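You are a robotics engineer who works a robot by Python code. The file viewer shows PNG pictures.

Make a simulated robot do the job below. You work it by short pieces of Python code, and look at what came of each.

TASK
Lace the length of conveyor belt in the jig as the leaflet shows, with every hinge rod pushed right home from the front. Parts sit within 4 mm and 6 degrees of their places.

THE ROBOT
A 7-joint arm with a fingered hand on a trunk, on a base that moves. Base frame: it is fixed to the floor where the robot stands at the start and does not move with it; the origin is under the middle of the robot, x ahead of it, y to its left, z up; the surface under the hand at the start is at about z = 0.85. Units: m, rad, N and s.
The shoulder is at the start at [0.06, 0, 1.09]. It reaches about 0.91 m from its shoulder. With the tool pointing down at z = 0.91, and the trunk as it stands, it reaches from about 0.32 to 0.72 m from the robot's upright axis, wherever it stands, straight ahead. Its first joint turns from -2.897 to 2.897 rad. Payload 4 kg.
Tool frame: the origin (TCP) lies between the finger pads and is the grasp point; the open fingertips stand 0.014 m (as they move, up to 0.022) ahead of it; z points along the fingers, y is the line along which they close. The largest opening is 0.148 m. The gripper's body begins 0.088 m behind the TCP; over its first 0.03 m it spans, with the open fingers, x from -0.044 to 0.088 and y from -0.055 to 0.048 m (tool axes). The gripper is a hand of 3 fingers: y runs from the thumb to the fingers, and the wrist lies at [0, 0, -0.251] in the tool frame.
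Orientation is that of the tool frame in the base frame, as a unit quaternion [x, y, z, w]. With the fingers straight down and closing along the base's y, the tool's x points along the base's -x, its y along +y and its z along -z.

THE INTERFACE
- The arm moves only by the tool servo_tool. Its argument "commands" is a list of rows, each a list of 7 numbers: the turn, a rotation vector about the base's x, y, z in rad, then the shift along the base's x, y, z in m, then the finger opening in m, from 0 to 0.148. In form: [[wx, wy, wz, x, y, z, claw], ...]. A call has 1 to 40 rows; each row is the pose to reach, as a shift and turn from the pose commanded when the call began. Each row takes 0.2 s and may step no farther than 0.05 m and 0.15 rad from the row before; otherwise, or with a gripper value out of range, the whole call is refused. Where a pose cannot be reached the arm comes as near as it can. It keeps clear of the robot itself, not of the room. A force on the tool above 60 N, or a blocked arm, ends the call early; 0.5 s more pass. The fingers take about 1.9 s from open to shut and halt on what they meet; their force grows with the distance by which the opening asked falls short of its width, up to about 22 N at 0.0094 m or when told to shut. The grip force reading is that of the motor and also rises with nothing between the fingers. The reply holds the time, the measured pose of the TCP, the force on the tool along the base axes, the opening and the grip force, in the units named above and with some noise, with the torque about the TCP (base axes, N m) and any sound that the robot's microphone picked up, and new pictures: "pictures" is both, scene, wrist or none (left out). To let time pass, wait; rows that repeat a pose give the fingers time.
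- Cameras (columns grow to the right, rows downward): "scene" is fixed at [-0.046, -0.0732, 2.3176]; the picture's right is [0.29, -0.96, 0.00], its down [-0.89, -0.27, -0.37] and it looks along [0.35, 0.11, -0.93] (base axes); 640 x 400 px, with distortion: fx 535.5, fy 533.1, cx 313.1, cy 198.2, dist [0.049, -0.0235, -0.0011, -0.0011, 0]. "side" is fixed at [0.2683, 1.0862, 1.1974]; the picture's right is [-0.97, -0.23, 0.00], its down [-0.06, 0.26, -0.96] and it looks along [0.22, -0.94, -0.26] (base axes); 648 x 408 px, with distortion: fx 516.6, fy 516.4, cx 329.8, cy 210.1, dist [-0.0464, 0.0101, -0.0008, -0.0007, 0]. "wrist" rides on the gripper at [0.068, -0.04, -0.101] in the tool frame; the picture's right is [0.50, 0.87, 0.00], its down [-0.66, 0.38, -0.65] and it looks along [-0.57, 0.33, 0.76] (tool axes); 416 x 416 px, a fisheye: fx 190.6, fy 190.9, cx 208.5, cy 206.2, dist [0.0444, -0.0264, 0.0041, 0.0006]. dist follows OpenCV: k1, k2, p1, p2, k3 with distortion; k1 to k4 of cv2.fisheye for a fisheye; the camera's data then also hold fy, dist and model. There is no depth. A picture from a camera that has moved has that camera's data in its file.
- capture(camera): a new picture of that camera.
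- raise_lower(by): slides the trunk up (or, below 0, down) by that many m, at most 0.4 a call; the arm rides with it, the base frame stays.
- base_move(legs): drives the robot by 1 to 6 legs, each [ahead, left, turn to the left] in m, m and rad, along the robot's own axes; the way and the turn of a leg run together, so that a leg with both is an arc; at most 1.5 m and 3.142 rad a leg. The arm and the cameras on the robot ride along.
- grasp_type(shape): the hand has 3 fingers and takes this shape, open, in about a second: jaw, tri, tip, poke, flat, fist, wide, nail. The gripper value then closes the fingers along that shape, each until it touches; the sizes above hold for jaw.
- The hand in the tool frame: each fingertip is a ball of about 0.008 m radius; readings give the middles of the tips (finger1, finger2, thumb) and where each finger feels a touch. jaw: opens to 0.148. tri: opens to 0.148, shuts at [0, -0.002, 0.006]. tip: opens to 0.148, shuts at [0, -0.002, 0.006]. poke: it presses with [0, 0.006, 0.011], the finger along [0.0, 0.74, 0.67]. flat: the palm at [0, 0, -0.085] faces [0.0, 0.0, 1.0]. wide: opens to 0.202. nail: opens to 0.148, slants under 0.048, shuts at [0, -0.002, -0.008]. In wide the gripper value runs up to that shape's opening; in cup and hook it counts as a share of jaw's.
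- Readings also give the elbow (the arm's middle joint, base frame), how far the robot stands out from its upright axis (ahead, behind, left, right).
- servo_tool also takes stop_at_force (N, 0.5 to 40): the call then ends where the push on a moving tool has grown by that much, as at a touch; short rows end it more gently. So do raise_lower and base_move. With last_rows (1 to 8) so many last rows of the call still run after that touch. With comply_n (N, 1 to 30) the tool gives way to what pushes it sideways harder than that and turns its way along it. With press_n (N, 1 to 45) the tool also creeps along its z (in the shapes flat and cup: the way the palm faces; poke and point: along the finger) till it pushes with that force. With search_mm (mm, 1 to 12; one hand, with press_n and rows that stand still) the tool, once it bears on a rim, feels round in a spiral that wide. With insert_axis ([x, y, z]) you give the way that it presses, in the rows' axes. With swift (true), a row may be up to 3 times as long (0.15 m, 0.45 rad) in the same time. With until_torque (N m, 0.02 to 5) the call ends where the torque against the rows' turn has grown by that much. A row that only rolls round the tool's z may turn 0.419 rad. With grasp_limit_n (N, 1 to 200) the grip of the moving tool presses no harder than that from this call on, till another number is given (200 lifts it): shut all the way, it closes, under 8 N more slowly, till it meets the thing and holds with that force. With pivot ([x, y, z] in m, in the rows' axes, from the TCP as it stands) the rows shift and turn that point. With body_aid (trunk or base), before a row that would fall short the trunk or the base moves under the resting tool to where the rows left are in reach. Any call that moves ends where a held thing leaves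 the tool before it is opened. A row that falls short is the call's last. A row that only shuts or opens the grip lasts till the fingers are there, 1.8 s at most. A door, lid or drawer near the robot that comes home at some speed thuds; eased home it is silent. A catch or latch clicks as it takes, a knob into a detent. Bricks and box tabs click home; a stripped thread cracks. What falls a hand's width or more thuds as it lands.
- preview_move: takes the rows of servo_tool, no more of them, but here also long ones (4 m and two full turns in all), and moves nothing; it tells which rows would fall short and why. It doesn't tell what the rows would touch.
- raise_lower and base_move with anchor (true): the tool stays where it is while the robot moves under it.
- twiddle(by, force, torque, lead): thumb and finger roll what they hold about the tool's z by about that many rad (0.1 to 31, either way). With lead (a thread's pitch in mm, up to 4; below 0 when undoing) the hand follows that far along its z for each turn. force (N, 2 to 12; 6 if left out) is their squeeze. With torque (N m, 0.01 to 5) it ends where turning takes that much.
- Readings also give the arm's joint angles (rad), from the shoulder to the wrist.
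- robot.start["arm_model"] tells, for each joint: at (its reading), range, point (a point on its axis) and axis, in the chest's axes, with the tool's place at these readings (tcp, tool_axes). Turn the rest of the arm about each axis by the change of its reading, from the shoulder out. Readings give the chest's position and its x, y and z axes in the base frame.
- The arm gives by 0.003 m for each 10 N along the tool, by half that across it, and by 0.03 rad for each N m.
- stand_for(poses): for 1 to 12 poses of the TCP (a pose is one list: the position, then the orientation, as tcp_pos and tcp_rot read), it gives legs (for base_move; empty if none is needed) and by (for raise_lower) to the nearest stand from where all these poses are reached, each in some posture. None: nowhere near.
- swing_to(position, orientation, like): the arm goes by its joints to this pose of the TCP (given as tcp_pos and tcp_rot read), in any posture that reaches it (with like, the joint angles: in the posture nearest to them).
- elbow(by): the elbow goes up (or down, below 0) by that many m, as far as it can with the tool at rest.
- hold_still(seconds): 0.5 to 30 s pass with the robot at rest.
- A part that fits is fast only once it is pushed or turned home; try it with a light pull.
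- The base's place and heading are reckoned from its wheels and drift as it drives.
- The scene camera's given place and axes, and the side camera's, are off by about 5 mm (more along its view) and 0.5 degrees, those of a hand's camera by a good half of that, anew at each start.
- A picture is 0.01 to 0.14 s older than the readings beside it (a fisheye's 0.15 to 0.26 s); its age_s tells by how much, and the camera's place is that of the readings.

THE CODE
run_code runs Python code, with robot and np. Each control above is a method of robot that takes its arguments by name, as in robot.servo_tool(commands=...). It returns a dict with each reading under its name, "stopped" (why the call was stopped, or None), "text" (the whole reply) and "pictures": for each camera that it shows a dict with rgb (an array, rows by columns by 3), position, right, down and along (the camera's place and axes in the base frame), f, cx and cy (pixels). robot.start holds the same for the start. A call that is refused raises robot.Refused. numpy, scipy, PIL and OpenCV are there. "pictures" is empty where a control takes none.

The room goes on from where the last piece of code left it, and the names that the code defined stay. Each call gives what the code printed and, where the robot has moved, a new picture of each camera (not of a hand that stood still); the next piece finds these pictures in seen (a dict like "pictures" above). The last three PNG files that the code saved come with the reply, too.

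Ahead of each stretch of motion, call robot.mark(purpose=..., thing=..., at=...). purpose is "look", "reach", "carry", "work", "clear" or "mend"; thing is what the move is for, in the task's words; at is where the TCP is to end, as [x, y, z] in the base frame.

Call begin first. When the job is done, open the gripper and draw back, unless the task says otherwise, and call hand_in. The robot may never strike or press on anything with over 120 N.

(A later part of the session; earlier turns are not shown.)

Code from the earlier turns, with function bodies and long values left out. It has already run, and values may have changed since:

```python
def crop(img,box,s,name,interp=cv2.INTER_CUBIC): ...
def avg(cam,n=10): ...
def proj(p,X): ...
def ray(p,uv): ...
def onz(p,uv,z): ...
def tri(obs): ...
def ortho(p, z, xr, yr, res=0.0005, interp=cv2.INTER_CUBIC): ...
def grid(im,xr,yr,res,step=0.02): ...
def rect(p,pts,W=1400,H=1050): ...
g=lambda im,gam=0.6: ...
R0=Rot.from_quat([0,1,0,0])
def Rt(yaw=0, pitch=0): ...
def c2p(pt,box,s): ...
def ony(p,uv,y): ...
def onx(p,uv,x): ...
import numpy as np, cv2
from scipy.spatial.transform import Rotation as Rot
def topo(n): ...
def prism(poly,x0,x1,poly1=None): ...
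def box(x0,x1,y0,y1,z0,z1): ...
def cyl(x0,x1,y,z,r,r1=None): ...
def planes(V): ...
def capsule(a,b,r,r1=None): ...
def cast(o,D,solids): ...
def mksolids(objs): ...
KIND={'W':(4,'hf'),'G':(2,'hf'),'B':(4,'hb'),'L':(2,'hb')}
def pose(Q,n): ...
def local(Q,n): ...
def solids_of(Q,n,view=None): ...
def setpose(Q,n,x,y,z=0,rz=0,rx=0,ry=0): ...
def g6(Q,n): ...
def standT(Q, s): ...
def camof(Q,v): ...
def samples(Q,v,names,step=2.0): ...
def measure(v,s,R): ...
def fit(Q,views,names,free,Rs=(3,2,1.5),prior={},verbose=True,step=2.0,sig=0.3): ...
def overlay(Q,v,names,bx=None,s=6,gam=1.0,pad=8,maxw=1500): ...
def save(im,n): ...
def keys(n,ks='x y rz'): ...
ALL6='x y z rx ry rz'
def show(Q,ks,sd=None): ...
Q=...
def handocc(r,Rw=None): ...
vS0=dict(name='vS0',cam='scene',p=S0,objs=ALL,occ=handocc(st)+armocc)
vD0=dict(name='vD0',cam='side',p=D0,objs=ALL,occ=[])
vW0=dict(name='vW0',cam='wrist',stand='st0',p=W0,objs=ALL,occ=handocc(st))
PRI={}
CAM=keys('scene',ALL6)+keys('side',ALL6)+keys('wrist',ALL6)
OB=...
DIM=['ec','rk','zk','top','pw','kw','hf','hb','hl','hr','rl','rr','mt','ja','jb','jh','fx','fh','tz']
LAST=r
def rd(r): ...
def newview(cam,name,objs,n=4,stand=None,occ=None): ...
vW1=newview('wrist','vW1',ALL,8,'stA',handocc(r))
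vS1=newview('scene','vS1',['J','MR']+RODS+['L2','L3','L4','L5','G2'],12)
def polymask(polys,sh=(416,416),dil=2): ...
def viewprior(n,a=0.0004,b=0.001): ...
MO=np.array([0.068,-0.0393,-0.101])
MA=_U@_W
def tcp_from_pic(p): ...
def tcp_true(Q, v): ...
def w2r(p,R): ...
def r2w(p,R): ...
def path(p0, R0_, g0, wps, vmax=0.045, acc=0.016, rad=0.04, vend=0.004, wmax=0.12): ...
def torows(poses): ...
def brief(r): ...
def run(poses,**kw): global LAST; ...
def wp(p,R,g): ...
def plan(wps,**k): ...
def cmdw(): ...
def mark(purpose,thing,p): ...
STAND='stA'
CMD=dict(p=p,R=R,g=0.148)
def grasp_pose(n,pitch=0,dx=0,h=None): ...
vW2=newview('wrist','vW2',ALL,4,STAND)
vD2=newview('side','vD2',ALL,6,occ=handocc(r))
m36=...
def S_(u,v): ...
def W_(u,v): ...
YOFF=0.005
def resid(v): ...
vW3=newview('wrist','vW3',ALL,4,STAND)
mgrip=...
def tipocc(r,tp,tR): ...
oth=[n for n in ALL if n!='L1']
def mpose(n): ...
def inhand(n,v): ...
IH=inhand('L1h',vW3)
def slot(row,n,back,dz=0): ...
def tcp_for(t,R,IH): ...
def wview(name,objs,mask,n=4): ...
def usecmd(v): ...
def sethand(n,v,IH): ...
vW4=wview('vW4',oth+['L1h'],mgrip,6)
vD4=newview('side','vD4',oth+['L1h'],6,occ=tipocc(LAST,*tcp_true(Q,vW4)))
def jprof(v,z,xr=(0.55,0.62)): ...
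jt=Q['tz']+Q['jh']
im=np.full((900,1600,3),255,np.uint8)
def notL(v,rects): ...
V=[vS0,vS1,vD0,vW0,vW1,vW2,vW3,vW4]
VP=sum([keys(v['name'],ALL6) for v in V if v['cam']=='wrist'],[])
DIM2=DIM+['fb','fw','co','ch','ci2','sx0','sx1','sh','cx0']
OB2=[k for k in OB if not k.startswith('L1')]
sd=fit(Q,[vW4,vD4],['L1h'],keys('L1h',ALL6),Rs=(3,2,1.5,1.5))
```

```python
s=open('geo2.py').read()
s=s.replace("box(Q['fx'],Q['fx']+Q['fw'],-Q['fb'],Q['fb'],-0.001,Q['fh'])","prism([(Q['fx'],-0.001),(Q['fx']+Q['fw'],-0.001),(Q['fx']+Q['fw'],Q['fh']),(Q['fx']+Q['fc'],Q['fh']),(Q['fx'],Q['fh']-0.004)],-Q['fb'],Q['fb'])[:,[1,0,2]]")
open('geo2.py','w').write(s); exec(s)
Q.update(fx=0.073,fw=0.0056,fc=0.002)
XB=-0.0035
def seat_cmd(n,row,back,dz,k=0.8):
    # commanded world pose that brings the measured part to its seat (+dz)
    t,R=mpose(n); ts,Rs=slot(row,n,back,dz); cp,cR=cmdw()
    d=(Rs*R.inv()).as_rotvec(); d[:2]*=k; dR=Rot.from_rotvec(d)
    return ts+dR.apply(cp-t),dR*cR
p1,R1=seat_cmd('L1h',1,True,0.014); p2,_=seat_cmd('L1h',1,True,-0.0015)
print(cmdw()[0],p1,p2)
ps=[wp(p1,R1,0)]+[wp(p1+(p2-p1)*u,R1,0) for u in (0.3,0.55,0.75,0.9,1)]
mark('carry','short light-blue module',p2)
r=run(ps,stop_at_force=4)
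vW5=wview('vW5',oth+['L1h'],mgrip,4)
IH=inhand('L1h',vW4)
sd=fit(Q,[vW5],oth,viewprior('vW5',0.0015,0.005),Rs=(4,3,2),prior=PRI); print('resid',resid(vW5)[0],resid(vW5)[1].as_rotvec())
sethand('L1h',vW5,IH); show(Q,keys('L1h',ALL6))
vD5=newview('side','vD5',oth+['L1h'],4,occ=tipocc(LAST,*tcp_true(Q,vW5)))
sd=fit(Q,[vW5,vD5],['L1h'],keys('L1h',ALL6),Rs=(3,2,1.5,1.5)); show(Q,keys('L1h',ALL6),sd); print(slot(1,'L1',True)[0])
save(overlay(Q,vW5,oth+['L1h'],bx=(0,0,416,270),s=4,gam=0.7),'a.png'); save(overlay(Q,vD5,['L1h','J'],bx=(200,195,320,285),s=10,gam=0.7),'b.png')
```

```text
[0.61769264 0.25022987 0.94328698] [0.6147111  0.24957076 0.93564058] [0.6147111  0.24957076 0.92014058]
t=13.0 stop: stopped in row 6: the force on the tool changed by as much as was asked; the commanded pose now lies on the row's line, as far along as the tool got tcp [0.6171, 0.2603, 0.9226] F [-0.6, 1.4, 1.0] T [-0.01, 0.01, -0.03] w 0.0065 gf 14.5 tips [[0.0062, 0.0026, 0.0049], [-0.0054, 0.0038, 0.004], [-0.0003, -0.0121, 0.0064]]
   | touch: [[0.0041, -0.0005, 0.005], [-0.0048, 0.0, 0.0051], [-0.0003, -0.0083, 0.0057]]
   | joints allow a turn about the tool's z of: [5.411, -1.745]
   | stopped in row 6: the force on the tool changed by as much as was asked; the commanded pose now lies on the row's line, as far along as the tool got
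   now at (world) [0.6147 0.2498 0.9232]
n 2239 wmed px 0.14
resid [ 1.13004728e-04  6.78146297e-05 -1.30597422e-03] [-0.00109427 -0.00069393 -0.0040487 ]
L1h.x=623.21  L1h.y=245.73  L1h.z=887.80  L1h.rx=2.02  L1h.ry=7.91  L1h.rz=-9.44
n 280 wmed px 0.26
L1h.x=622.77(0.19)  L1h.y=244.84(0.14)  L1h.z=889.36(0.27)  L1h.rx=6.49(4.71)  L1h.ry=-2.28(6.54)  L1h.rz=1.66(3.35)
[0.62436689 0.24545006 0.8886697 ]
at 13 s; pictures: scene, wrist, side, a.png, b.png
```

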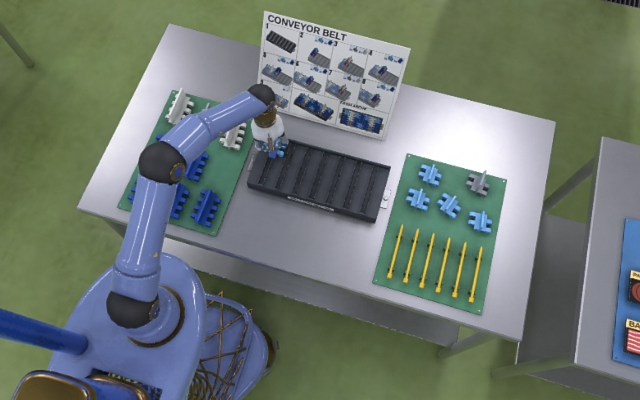

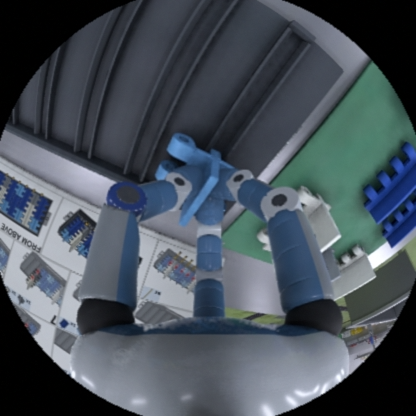

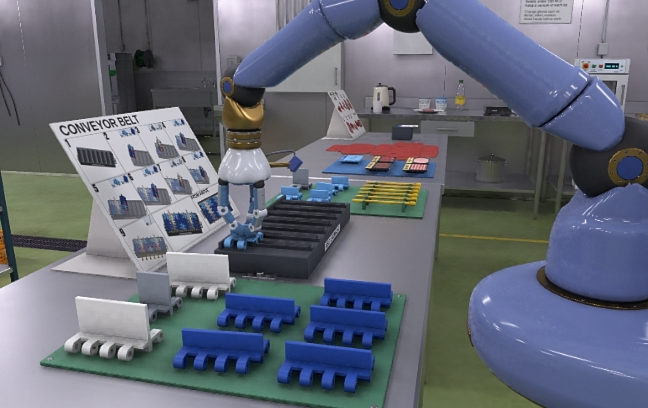

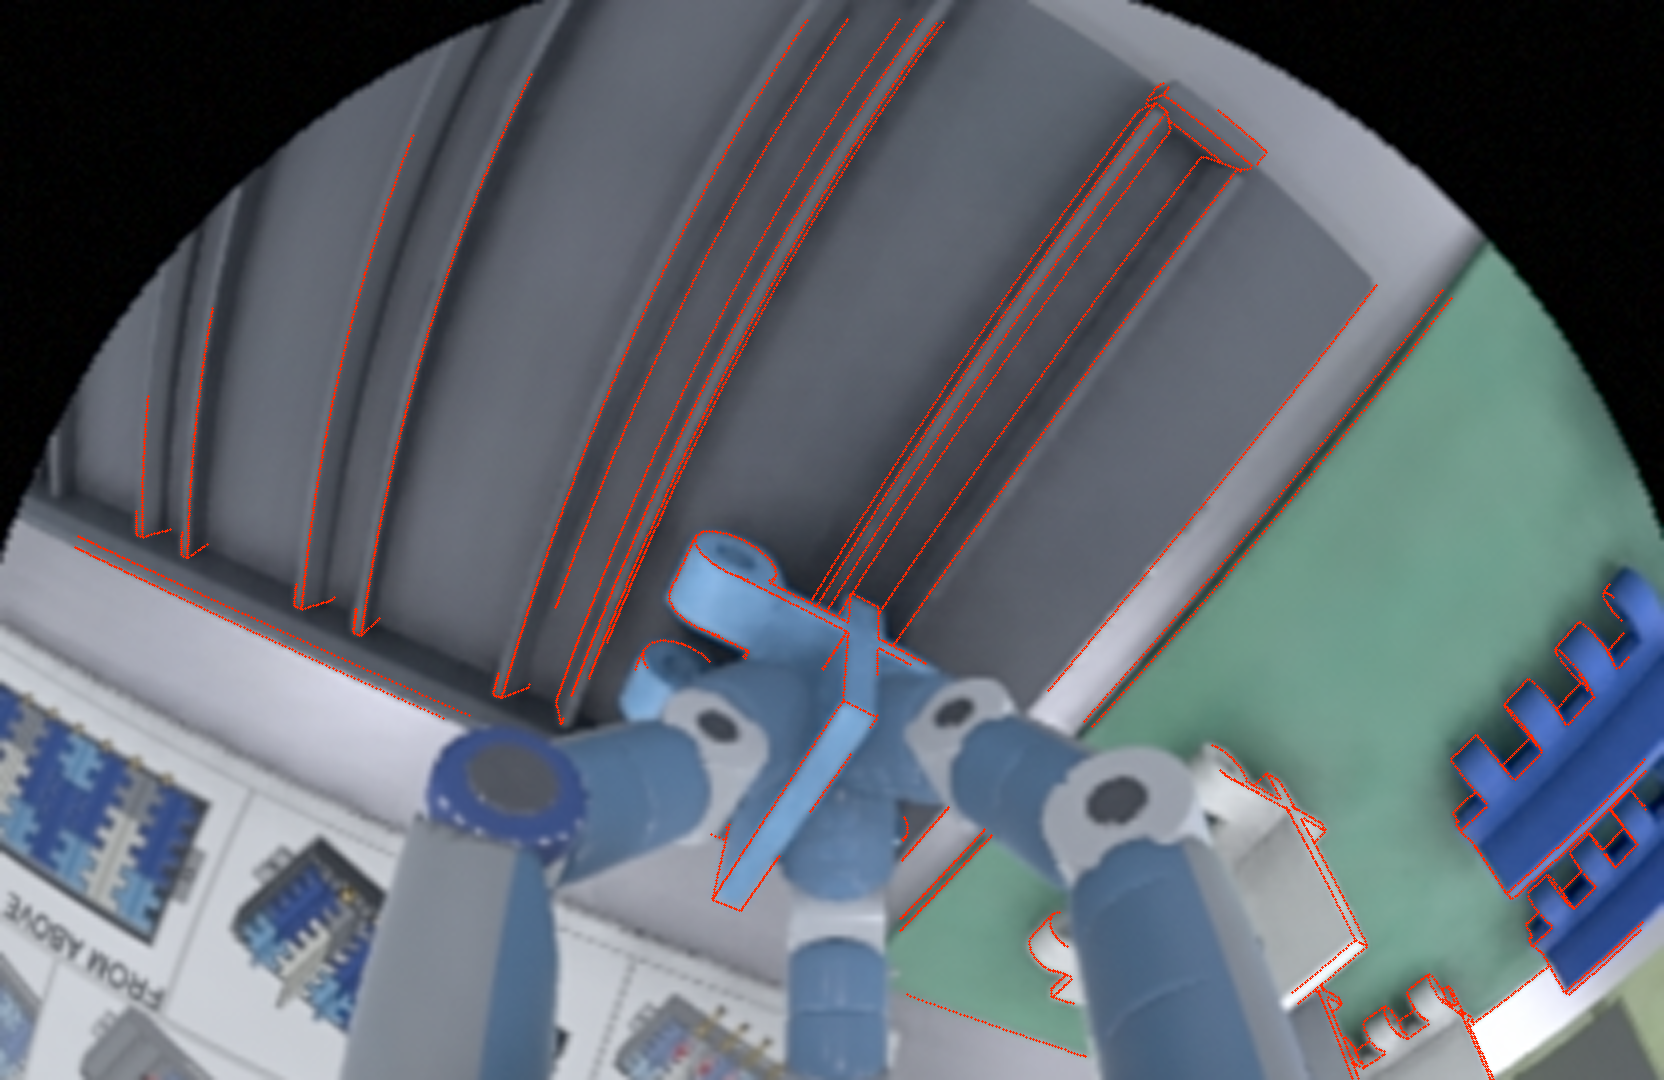

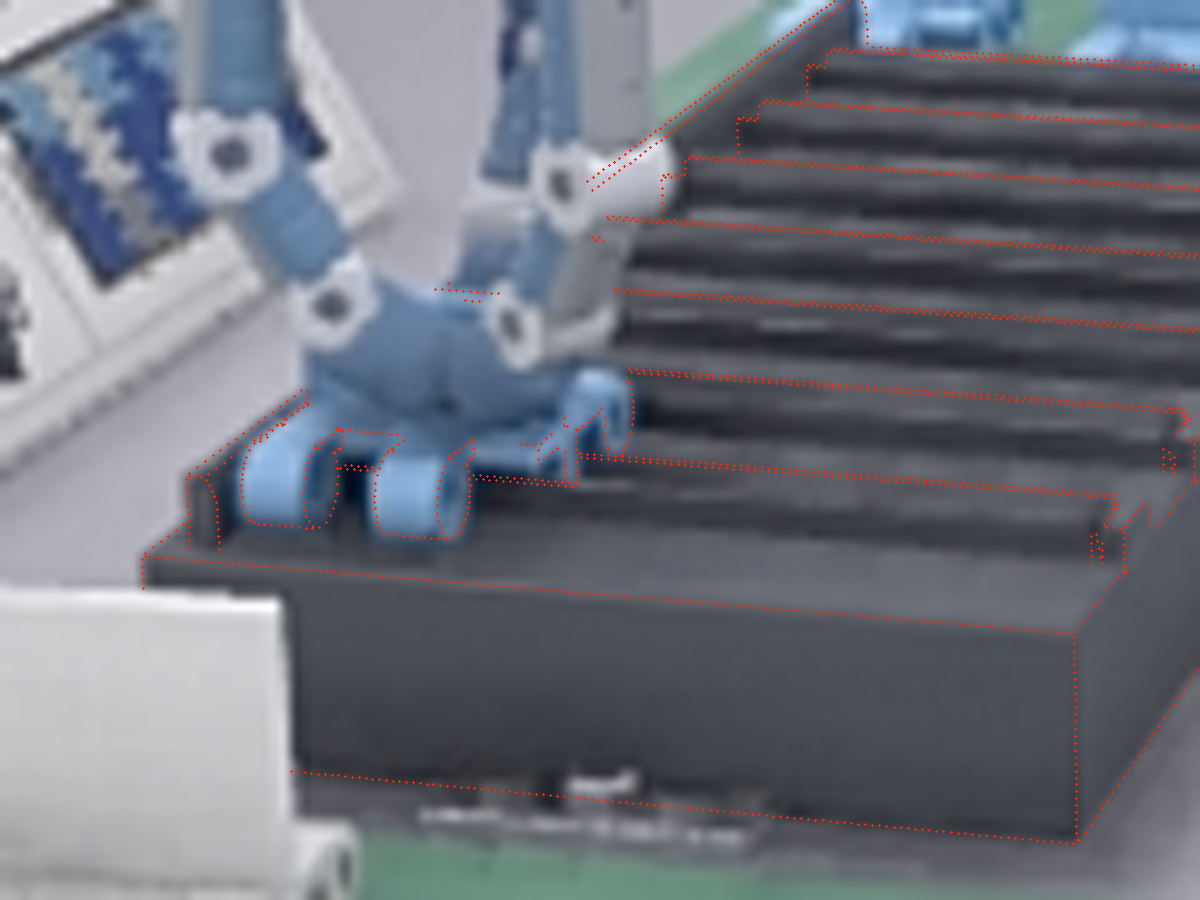

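```python
cp,cR=cmdw(); tp,_=tcp_true(Q,vW5); cp=np.array([p2[0],p2[1],tp[2]]); CMD['p']=w2r(cp,cR)[0]
ps=[wp(cp+[d,0.0002,0],cR,0) for d in (0.001,0.0018,0.0026,0.0034)]
mark('carry','short light-blue module',cp+[0.002,0,0])
r=run(ps,stop_at_force=3)
def look(name,held=None,IH=None,mask=None,side=True,n=4,verbose=True):
    objs=list(oth)+([held] if held else [])
    v=wview(name,objs,mgrip if mask is None else mask,n)
    fit(Q,[v],oth,viewprior(name,0.0015,0.005),Rs=(4,3,2,1.5),prior=PRI,verbose=verbose); e=resid(v); print('resid mm',(e[0]*1e3).round(1),'mrad',(e[1].as_rotvec()*1e3).round(1))
    v['occ']=tipocc(LAST,*tcp_true(Q,v)); vs=[v]
    if held:
        sethand(held,v,IH); show(Q,keys(held,ALL6))
        if side: vs.append(newview('side',name+'d',objs,n,occ=v['occ']))
        pr={k:(Q[k],0.002 if '.r' not in k else 0.02) for k in keys(held,ALL6)}
        sd=fit(Q,vs,[held],keys(held,ALL6),Rs=(3,2,1.5,1.5),prior=pr,verbose=verbose); show(Q,keys(held,ALL6),sd)
    return vs
IH=inhand('L1h',vW5)
vs=look('vW6','L1h',IH)
```

```text
t=14.0 stop: None tcp [0.6192, 0.2596, 0.9237] F [-0.5, 0.1, 0.6] T [-0.01, 0.03, 0.01] w 0.006 gf 13.9 tips [[0.0062, 0.0026, 0.0049], [-0.0062, 0.0026, 0.005], [-0.0003, -0.0121, 0.0064]]
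   | touch: [[0.0038, -0.0012, 0.0052], [-0.0049, -0.001, 0.0057], [-0.0003, -0.0082, 0.0057]]
   | joints allow a turn about the tool's z of: [5.411, -1.745]
n 2227 wmed px 0.13
resid mm [-1.5 -0.1  0.3] mrad [-0.4 -0.7 -3.3]
L1h.x=624.61  L1h.y=244.71  L1h.z=889.66  L1h.rx=7.14  L1h.ry=-2.27  L1h.rz=2.37
n 292 wmed px 0.33
L1h.x=624.91(0.19)  L1h.y=244.81(0.14)  L1h.z=889.31(0.27)  L1h.rx=9.49(4.61)  L1h.ry=-7.71(6.58)  L1h.rz=-2.90(3.32)
at 14 s; pictures: scene, wrist, side
```

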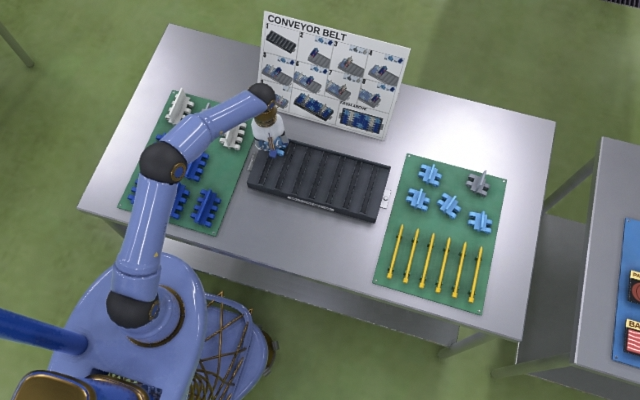

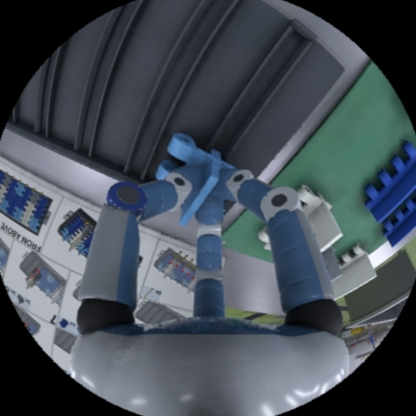

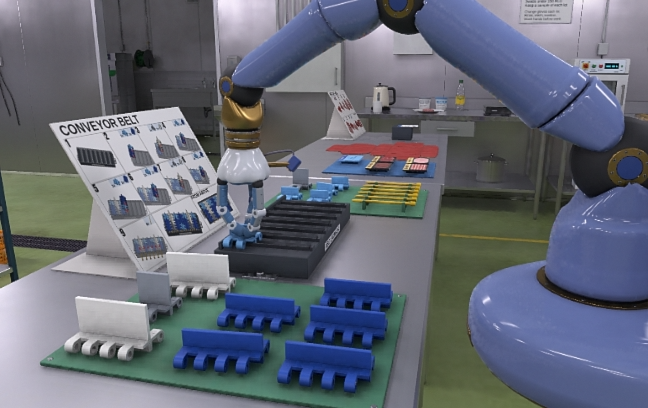

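```python
def placed(n,h):
    for k in ALL6.split(): Q[n+'.'+k]=Q[h+'.'+k]
    Q[n+'.onmat']=0; Q[n+'.rx']=0.;Q[n+'.ry']=0.
    if n not in oth: oth.append(n)
NAME={'L':'short light-blue module','B':'long dark-blue module','W':'long white flight module','G':'short grey flight module','R':'hinge rod'}
OPEN=0.036
def release_and_reach(prev,n,pitch=0,dx=0,zt=0.975,up=0.04):
    cp,cR=cmdw(); gp,gR=grasp_pose(n,pitch,dx); pre=gp+[0,0,up]
    mark('clear',NAME[prev[0]],cp+[0,0,0.05])
    run([wp(cp,cR,OPEN)])
    zt=max(zt,cp[2]+0.055)
    ps=plan([wp([cp[0],cp[1],zt],cR,OPEN),wp([pre[0],pre[1],zt],gR,OPEN),wp(pre,gR,OPEN)],rad=0.028)
    mark('reach',NAME[n[0]],gp)
    return run(ps)
def pregrasp_look(name,n):
    objs=list(oth); v=wview(name,objs,m36,4); ref=[a for a in objs if a!=n]
    fit(Q,[v],ref,viewprior(name,0.0015,0.005),Rs=(4,3,2,1.5),prior=PRI); e=resid(v); print('resid mm',(e[0]*1e3).round(1),'mrad',(e[1].as_rotvec()*1e3).round(1))
    v['occ']=tipocc(LAST,*tcp_true(Q,v)); show(Q,keys(n)); old=g6(Q,n)
    sd=fit(Q,[v],[n],keys(n),Rs=(3,2,1.5)); show(Q,keys(n),sd)
    save(overlay(Q,v,objs,bx=(0,0,416,330),s=3,gam=0.8),'a.png'); return v
placed('L1','L1h')
release_and_reach('L1','B1')
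v=pregrasp_look('vW7','B1')
vD7=newview('side','vD7',oth,4); sd=fit(Q,[vD7],['L1'],keys('L1','x z'),Rs=(2,1.5,1.5)); show(Q,keys('L1','x y z rz'),sd)
save(overlay(Q,vD7,['L1','J'],bx=(200,195,320,285),s=10,gam=0.7),'b.png')
```

```text
t=15.7 stop: None tcp [0.6196, 0.2596, 0.9234] F [1.0, -0.2, -0.6] T [0.0, 0.01, 0.02] w 0.0355 gf 0.0 tips [[0.0226, 0.0129, 0.0051], [-0.023, 0.0129, 0.0059], [0.0003, -0.0257, 0.0057]]
   | mean force: [-0.23, 0.26, 0.24]
   | joints allow a turn about the tool's z of: [5.411, -1.745]
t=18.7 stop: None tcp [0.5245, 0.5829, 0.9305] F [-0.3, 0.3, -0.9] T [0.05, 0.02, -0.01] w 0.0349 gf 0.0 tips [[0.0226, 0.0129, 0.0051], [-0.023, 0.0129, 0.0059], [0.0003, -0.0257, 0.0057]]
   | joints allow a turn about the tool's z of: [5.061, -2.443]
n 1821 wmed px 0.24
resid mm [2.3 0.2 1.8] mrad [-0.2 -9.1 -0.7]
B1.x=521.58  B1.y=568.04  B1.rz=93.48
n 523 wmed px 0.14
B1.x=521.55(0.05)  B1.y=568.22(0.06)  B1.rz=93.31(1.41)
n 122 wmed px 0.25
L1.x=625.09(0.37)  L1.y=244.81  L1.z=889.96(0.38)  L1.rz=-2.90
at 19 s; pictures: scene, wrist, side, a.png, b.png
```

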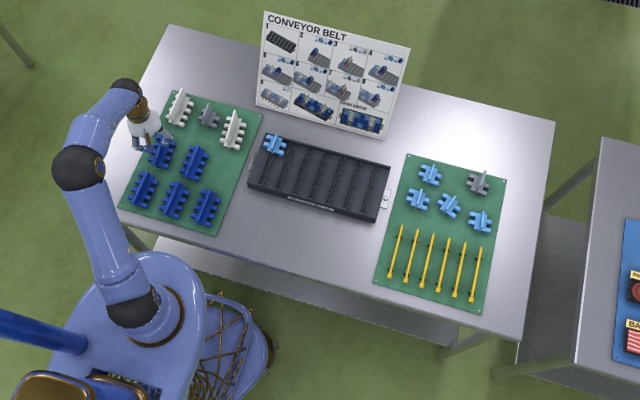

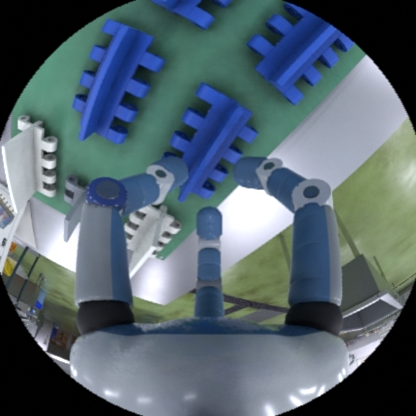

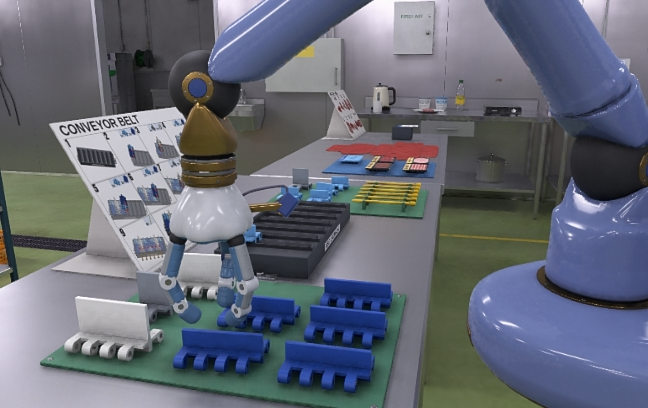

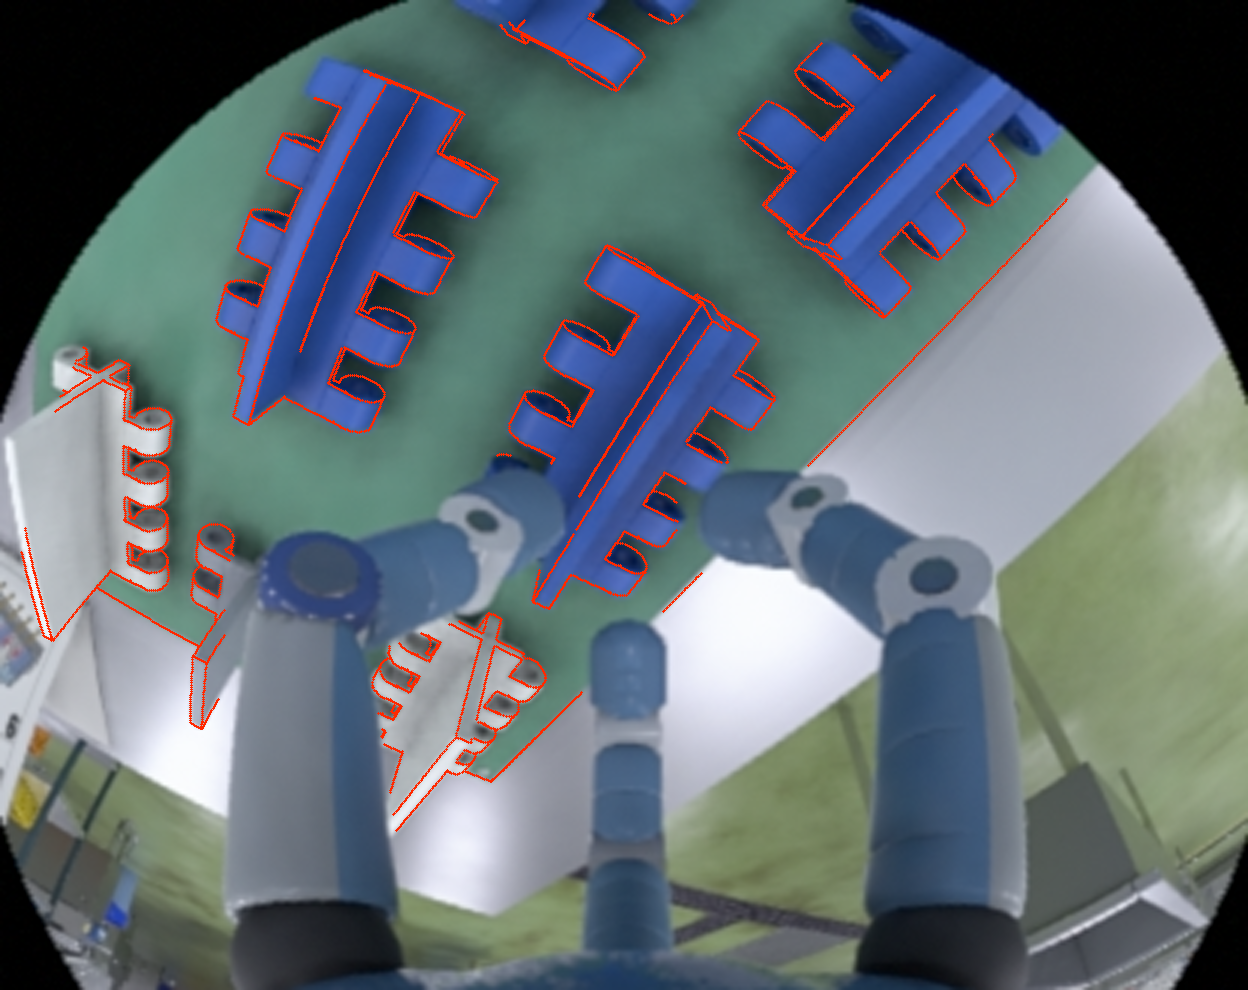

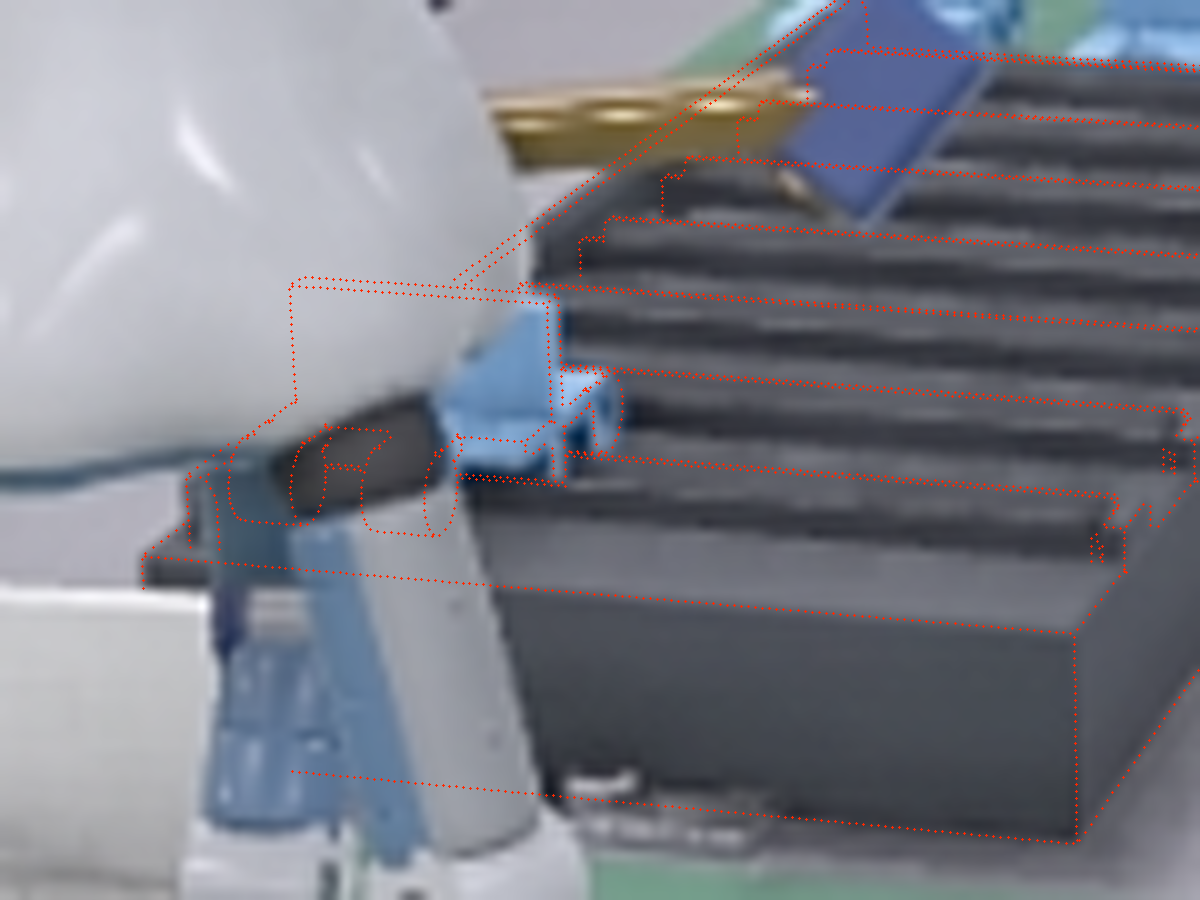

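```python
def grasp(n,v,pitch=0,dx=0,force=14):
    ep,eR=resid(v); gp,gR=grasp_pose(n,pitch,dx); gp=gp-ep*0.7
    ps=plan([wp(gp,gR,OPEN)],acc=0.012); ps+=[(ps[-1][0],ps[-1][1],0.0)]
    mark('reach',NAME[n[0]],gp); r=run(ps,grasp_limit_n=force)
    oth.remove(n); h=n+'h'; setpose(Q,h,Q[n+'.x'],Q[n+'.y'],Q['tz']+Q['mt'],Q[n+'.rz'])
    v=wview('g'+n,oth+[h],mgrip,3); fit(Q,[v],oth,viewprior('g'+n,0.0015,0.005),Rs=(4,3,2),prior=PRI); v['occ']=tipocc(LAST,*tcp_true(Q,v))
    sd=fit(Q,[v],[h],keys(h),Rs=(3,2,1.5)); IH=inhand(h,v); print('in hand mm',(IH[0]*1e3).round(1),'mrad',((IH[1]*R0.inv()).as_rotvec()*1e3).round(0))
    return IH
def carry(n,row,back,IH,zb=None,ox=-0.003,dz=0.019):
    cp,cR=cmdw(); t,R=slot(row,n,back,dz); hp,hR=tcp_for(t+[ox,0,0],R,IH)
    hh=hp[2]-t[2]; zt=zb+hh
    ps=plan([wp([cp[0],cp[1],zt],cR,0),wp([hp[0],hp[1],zt],hR,0),wp(hp,hR,0)],rad=0.022)
    mark('carry',NAME[n[0]],hp-[ox,0,dz]); return run(ps)
def pics(vs,h):
    save(overlay(Q,vs[0],oth+[h],bx=(40,0,376,280),s=4,gam=0.7),'a.png')
    if len(vs)>1: save(overlay(Q,vs[1],[h]+[n for n in oth if n[0] in KIND and not Q[n+'.onmat']],pad=10,maxw=1200,gam=0.7),'b.png')
IH=grasp('B1',v)
assert 0.004<LAST['gripper_width']<0.011 and LAST['grasp_force']>8
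carry('B1',1,False,IH,zb=0.945)
vs=look('vW8','B1h',IH); print(slot(1,'B1',False,0.019)[0]); pics(vs,'B1h')
```

```text
t=21.3 stop: None tcp [0.5226, 0.5825, 0.8901] F [-0.7, 0.0, 0.6] T [0.02, -0.02, 0.02] w 0.0062 gf 9.8 tips [[0.0079, 0.0059, 0.0069], [-0.0115, 0.0072, 0.0063], [0.0003, -0.0127, 0.0072]]
   | touch: [[0.0078, -0.001, 0.0069], -, [-0.0004, -0.007, 0.0076]]
   | joints allow a turn about the tool's z of: [5.061, -2.443]
n 1638 wmed px 0.21
n 434 wmed px 0.14
in hand mm [-1.3 -3.3 34.3] mrad [ 1. 10.  1.]
t=24.4 stop: None tcp [0.5472, 0.2597, 0.9426] F [-0.6, -0.2, -1.1] T [0.0, 0.0, 0.0] w 0.0061 gf 13.6 tips [[0.0057, 0.0051, 0.0047], [-0.0059, 0.0063, 0.0042], [0.0, -0.0111, 0.0064]]
   | touch: [[0.0031, 0.0034, 0.0052], -, [0.0001, -0.0061, 0.005]]
   | joints allow a turn about the tool's z of: [5.585, -1.92]
n 2458 wmed px 0.13
resid mm [0.1 0.5 1. ] mrad [-0.2  1.4 -1.1]
B1h.x=545.20  B1h.y=246.13  B1h.z=908.71  B1h.rx=-0.21  B1h.ry=1.43  B1h.rz=-3.43
n 632 wmed px 0.23
B1h.x=544.83(0.08)  B1h.y=248.18(0.09)  B1h.z=910.41(0.14)  B1h.rx=62.35(2.79)  B1h.ry=9.08(2.89)  B1h.rz=-4.69(1.56)
[0.54816709 0.24562486 0.9076697 ]
at 24 s; pictures: scene, wrist, side, a.png, b.png
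```

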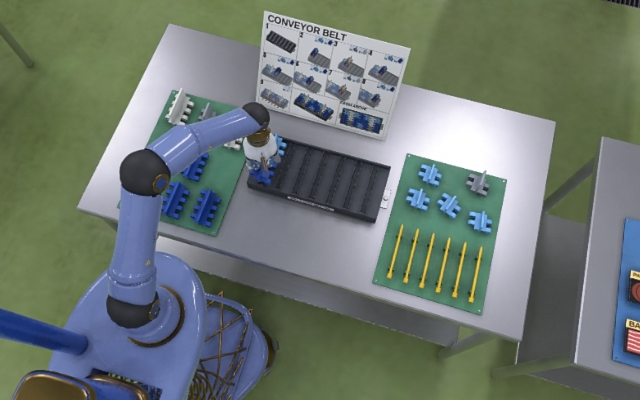

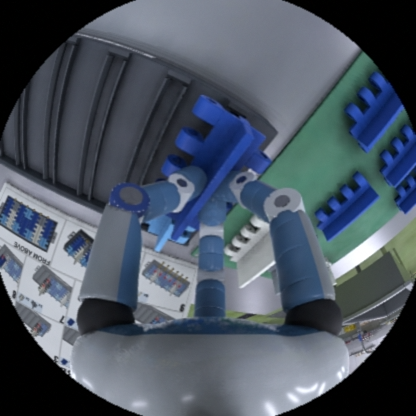

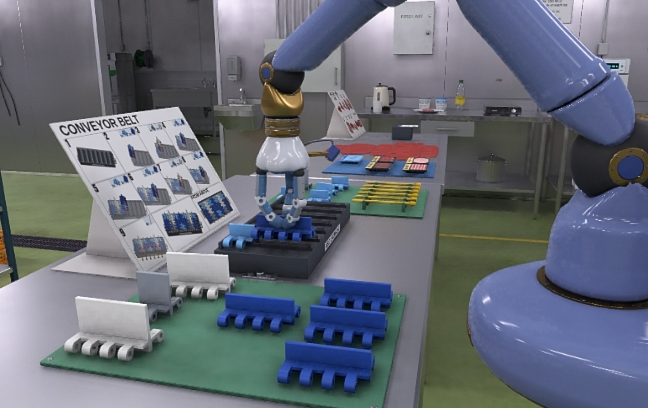

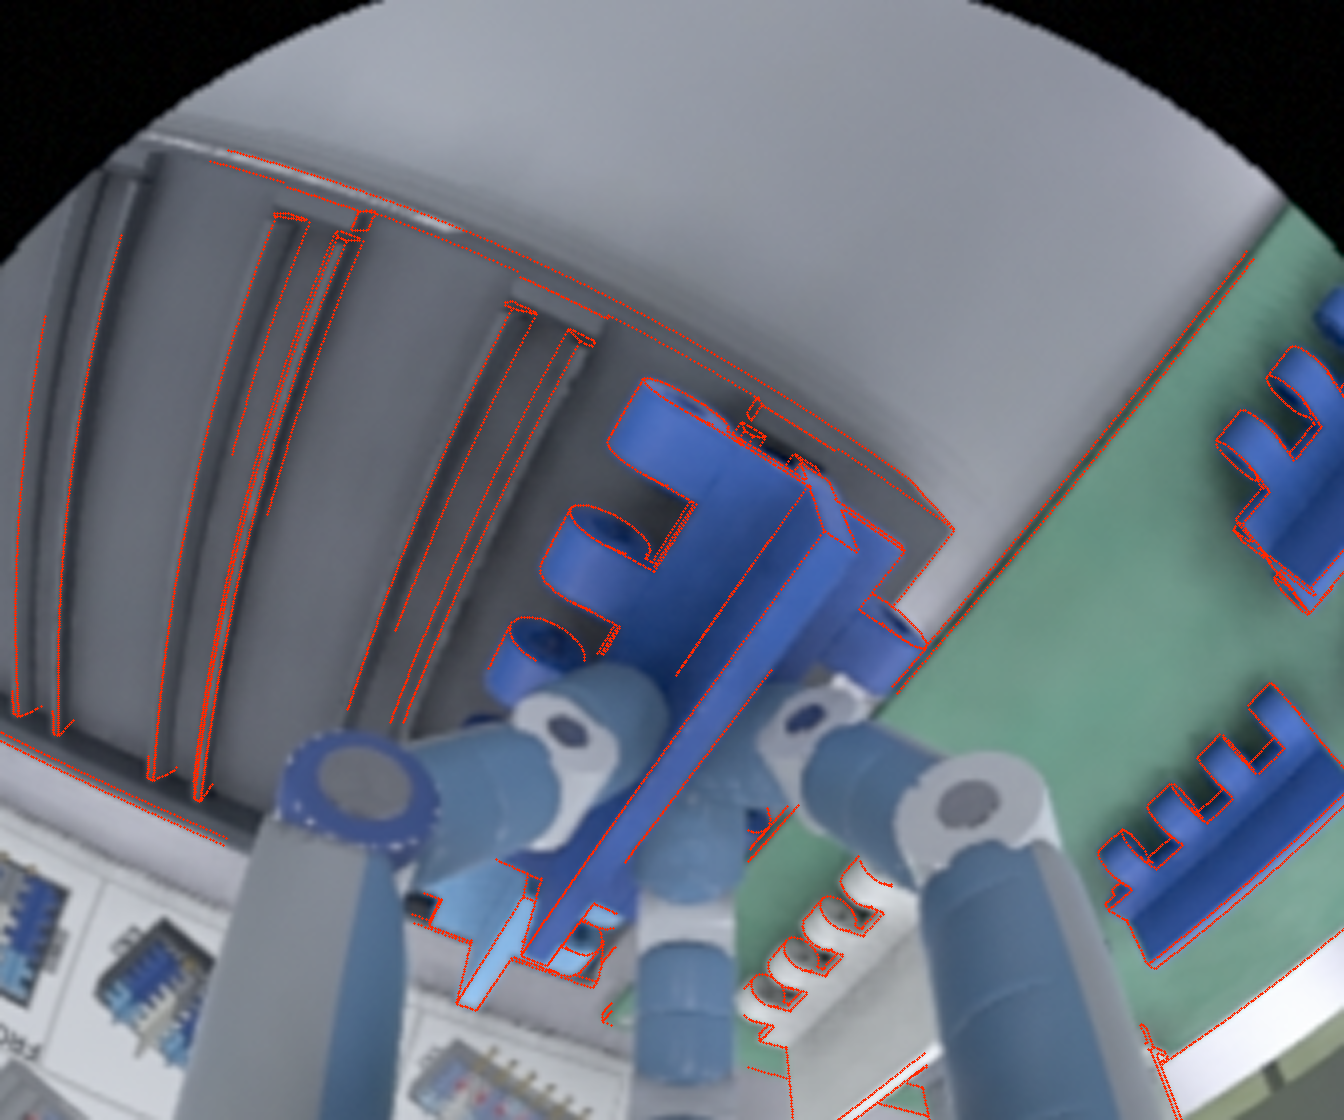

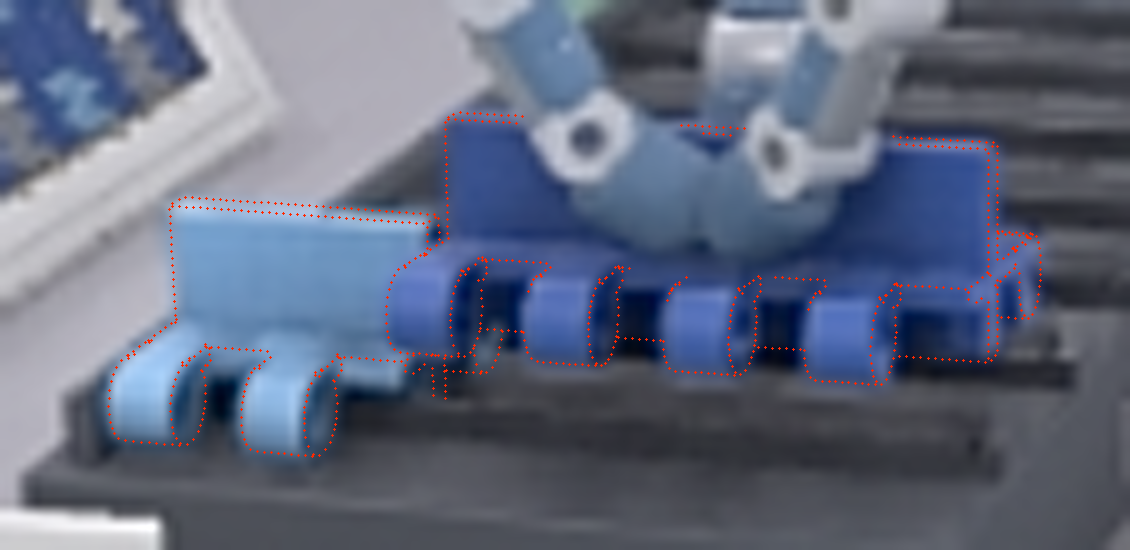

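```python
ZS=0.0006
def seat(n,row,back,name,v,ox=0.,z0=0.0172,force=4,k=0.9):
    h=n+'h'; IH=inhand(h,v); ep,_=resid(v)
    p1,R1=seat_cmd(h,row,back,z0,k); p2,_=seat_cmd(h,row,back,ZS-0.0018,k); p1[0]+=ox;p2[0]+=ox
    ps=[wp(p1,R1,0)]+[wp(p1+(p2-p1)*u,R1,0) for u in (0.15,0.4,0.62,0.8,0.92,1)]
    mark('carry',NAME[n[0]],p2); r=run(ps,stop_at_force=force)
    vs=look(name,h,IH)
    if r['stopped']:
        tp,_=tcp_true(Q,vs[0]); CMD['p']=w2r(np.array([p2[0],p2[1],tp[2]]),R1)[0]
    t,R=mpose(h); ts,Rs=slot(row,n,back,ZS); print('OFF mm',((t-ts)*1e3).round(1),'mrad',((R*Rs.inv()).as_rotvec()*1e3).round(0))
    pics(vs,h); return vs
vs=seat('B1',1,False,'vW9',vs[0],ox=0.0003)
```

```text
t=26.7 stop: stopped in row 7: the force on the tool changed by as much as was asked; the commanded pose now lies on the row's line, as far along as the tool got tcp [0.5508, 0.2567, 0.9223] F [-0.8, 0.5, 0.5] T [-0.03, 0.0, 0.01] w 0.0062 gf 14.7 tips [[0.0048, 0.0058, 0.0033], [-0.0059, 0.0063, 0.0042], [0.0, -0.0111, 0.0064]]
   | touch: [-, -, [-0.0003, -0.0063, 0.0052]]
   | joints allow a turn about the tool's z of: [5.585, -1.92]
   | stopped in row 7: the force on the tool changed by as much as was asked; the commanded pose now lies on the row's line, as far along as the tool got
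   now at (world) [0.5467 0.2487 0.9218]
n 1988 wmed px 0.14
resid mm [ 0.4 -0.4 -0.4] mrad [-2.1 -8.6 -2.4]
B1h.x=548.91  B1h.y=245.23  B1h.z=888.91  B1h.rx=4.37  B1h.ry=-9.04  B1h.rz=-3.48
n 616 wmed px 0.25
B1h.x=548.69(0.09)  B1h.y=245.06(0.09)  B1h.z=889.81(0.15)  B1h.rx=3.65(3.00)  B1h.ry=-7.37(3.08)  B1h.rz=-6.25(1.56)
OFF mm [ 0.5 -0.6  0.5] mrad [ 4. -7. -4.]
at 27 s; pictures: scene, wrist, side, a.png, b.png
```

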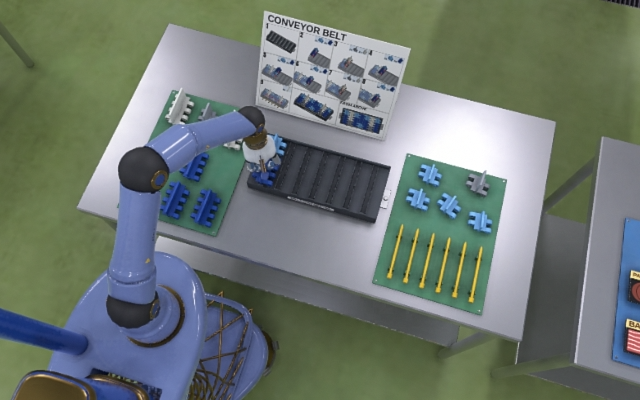

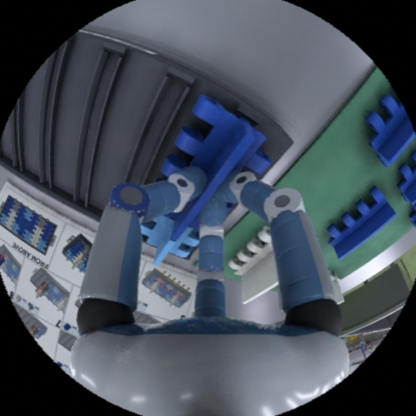

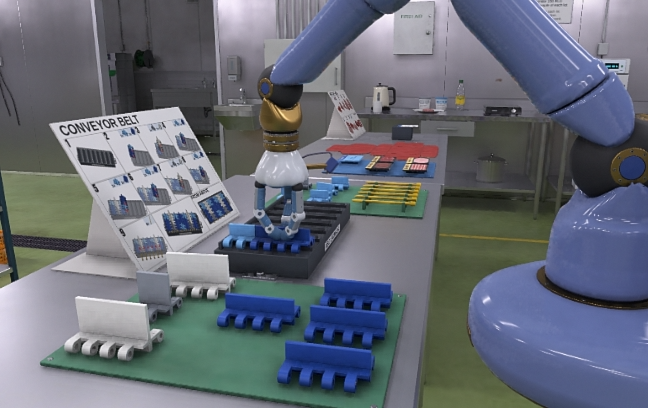

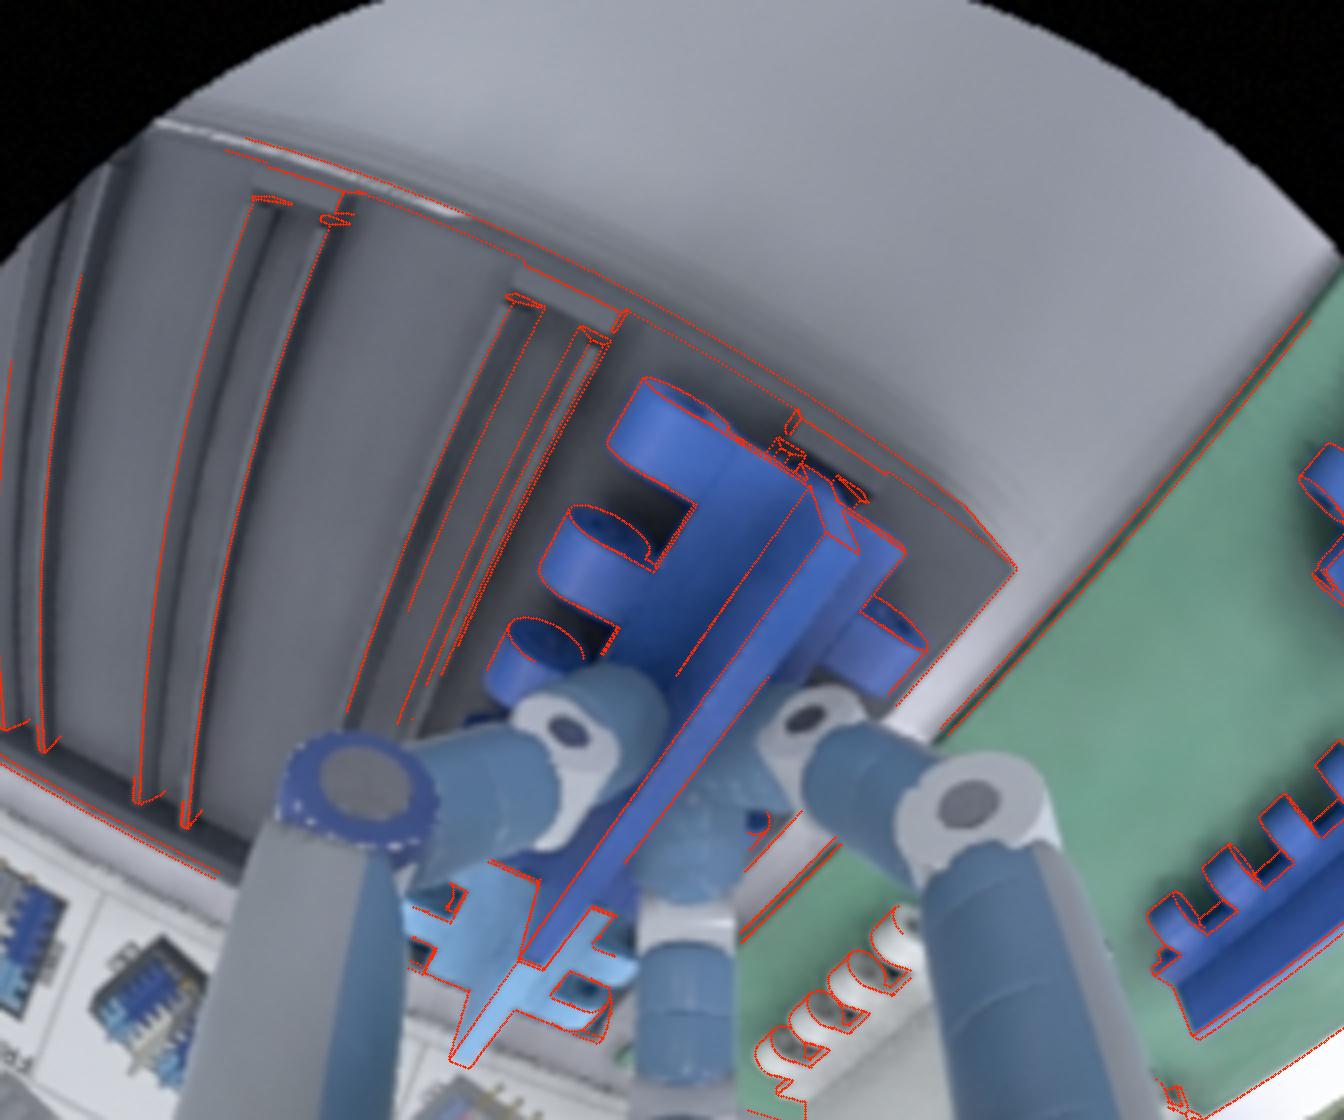

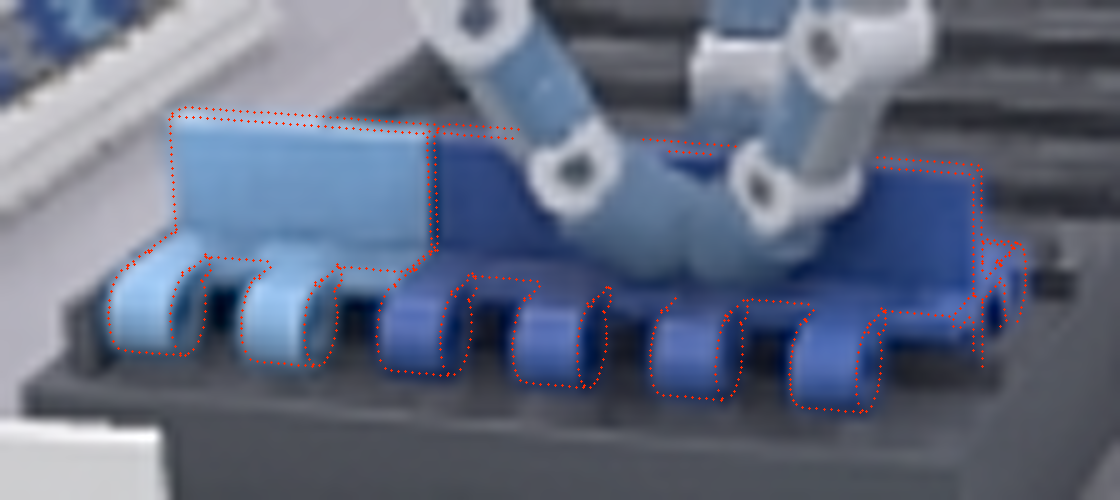

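```python
ZS=0.0009
def grasp_pose(n,pitch=0,dx=0,h=None):
    if h is None: h=0.035 if n[0] in 'BL' else 0.045
    yaw=Q[n+'.rz']; Rz=Rot.from_euler('z',yaw)
    return np.array([Q[n+'.x'],Q[n+'.y'],Q['tz']+Q['mt']+h])+Rz.apply([dx,YOFF,0]),Rt(yaw,pitch)
placed('B1','B1h')
release_and_reach('B1','W1',zt=0.985,up=0.048)
v=pregrasp_look('vW10','W1')
```

```text
t=27.7 stop: None tcp [0.5489, 0.2585, 0.922] F [0.0, -0.4, -0.6] T [0.02, 0.0, 0.01] w 0.0364 gf 0.0 tips [[0.022, 0.0128, 0.0058], [-0.022, 0.0134, 0.0061], [0.0, -0.026, 0.0054]]
   | mean force: [-0.05, 0.02, 0.32]
   | joints allow a turn about the tool's z of: [5.585, -1.92]
t=30.8 stop: None tcp [0.6725, 0.5868, 0.9468] F [-0.4, -0.2, 0.0] T [-0.01, -0.02, -0.01] w 0.0364 gf 0.1 tips [[0.0227, 0.0126, 0.0058], [-0.022, 0.0134, 0.0061], [0.0, -0.026, 0.0054]]
   | joints allow a turn about the tool's z of: [4.538, -1.745]
n 620 wmed px 0.15
resid mm [ 0.1  0.2 -1.4] mrad [ 0.6 -3.7  0.8]
W1.x=669.60  W1.y=571.95  W1.rz=-3.61
n 523 wmed px 0.24
W1.x=669.45(0.05)  W1.y=571.86(0.05)  W1.rz=-1.43(1.37)
at 31 s; pictures: scene, wrist, side, a.png
```

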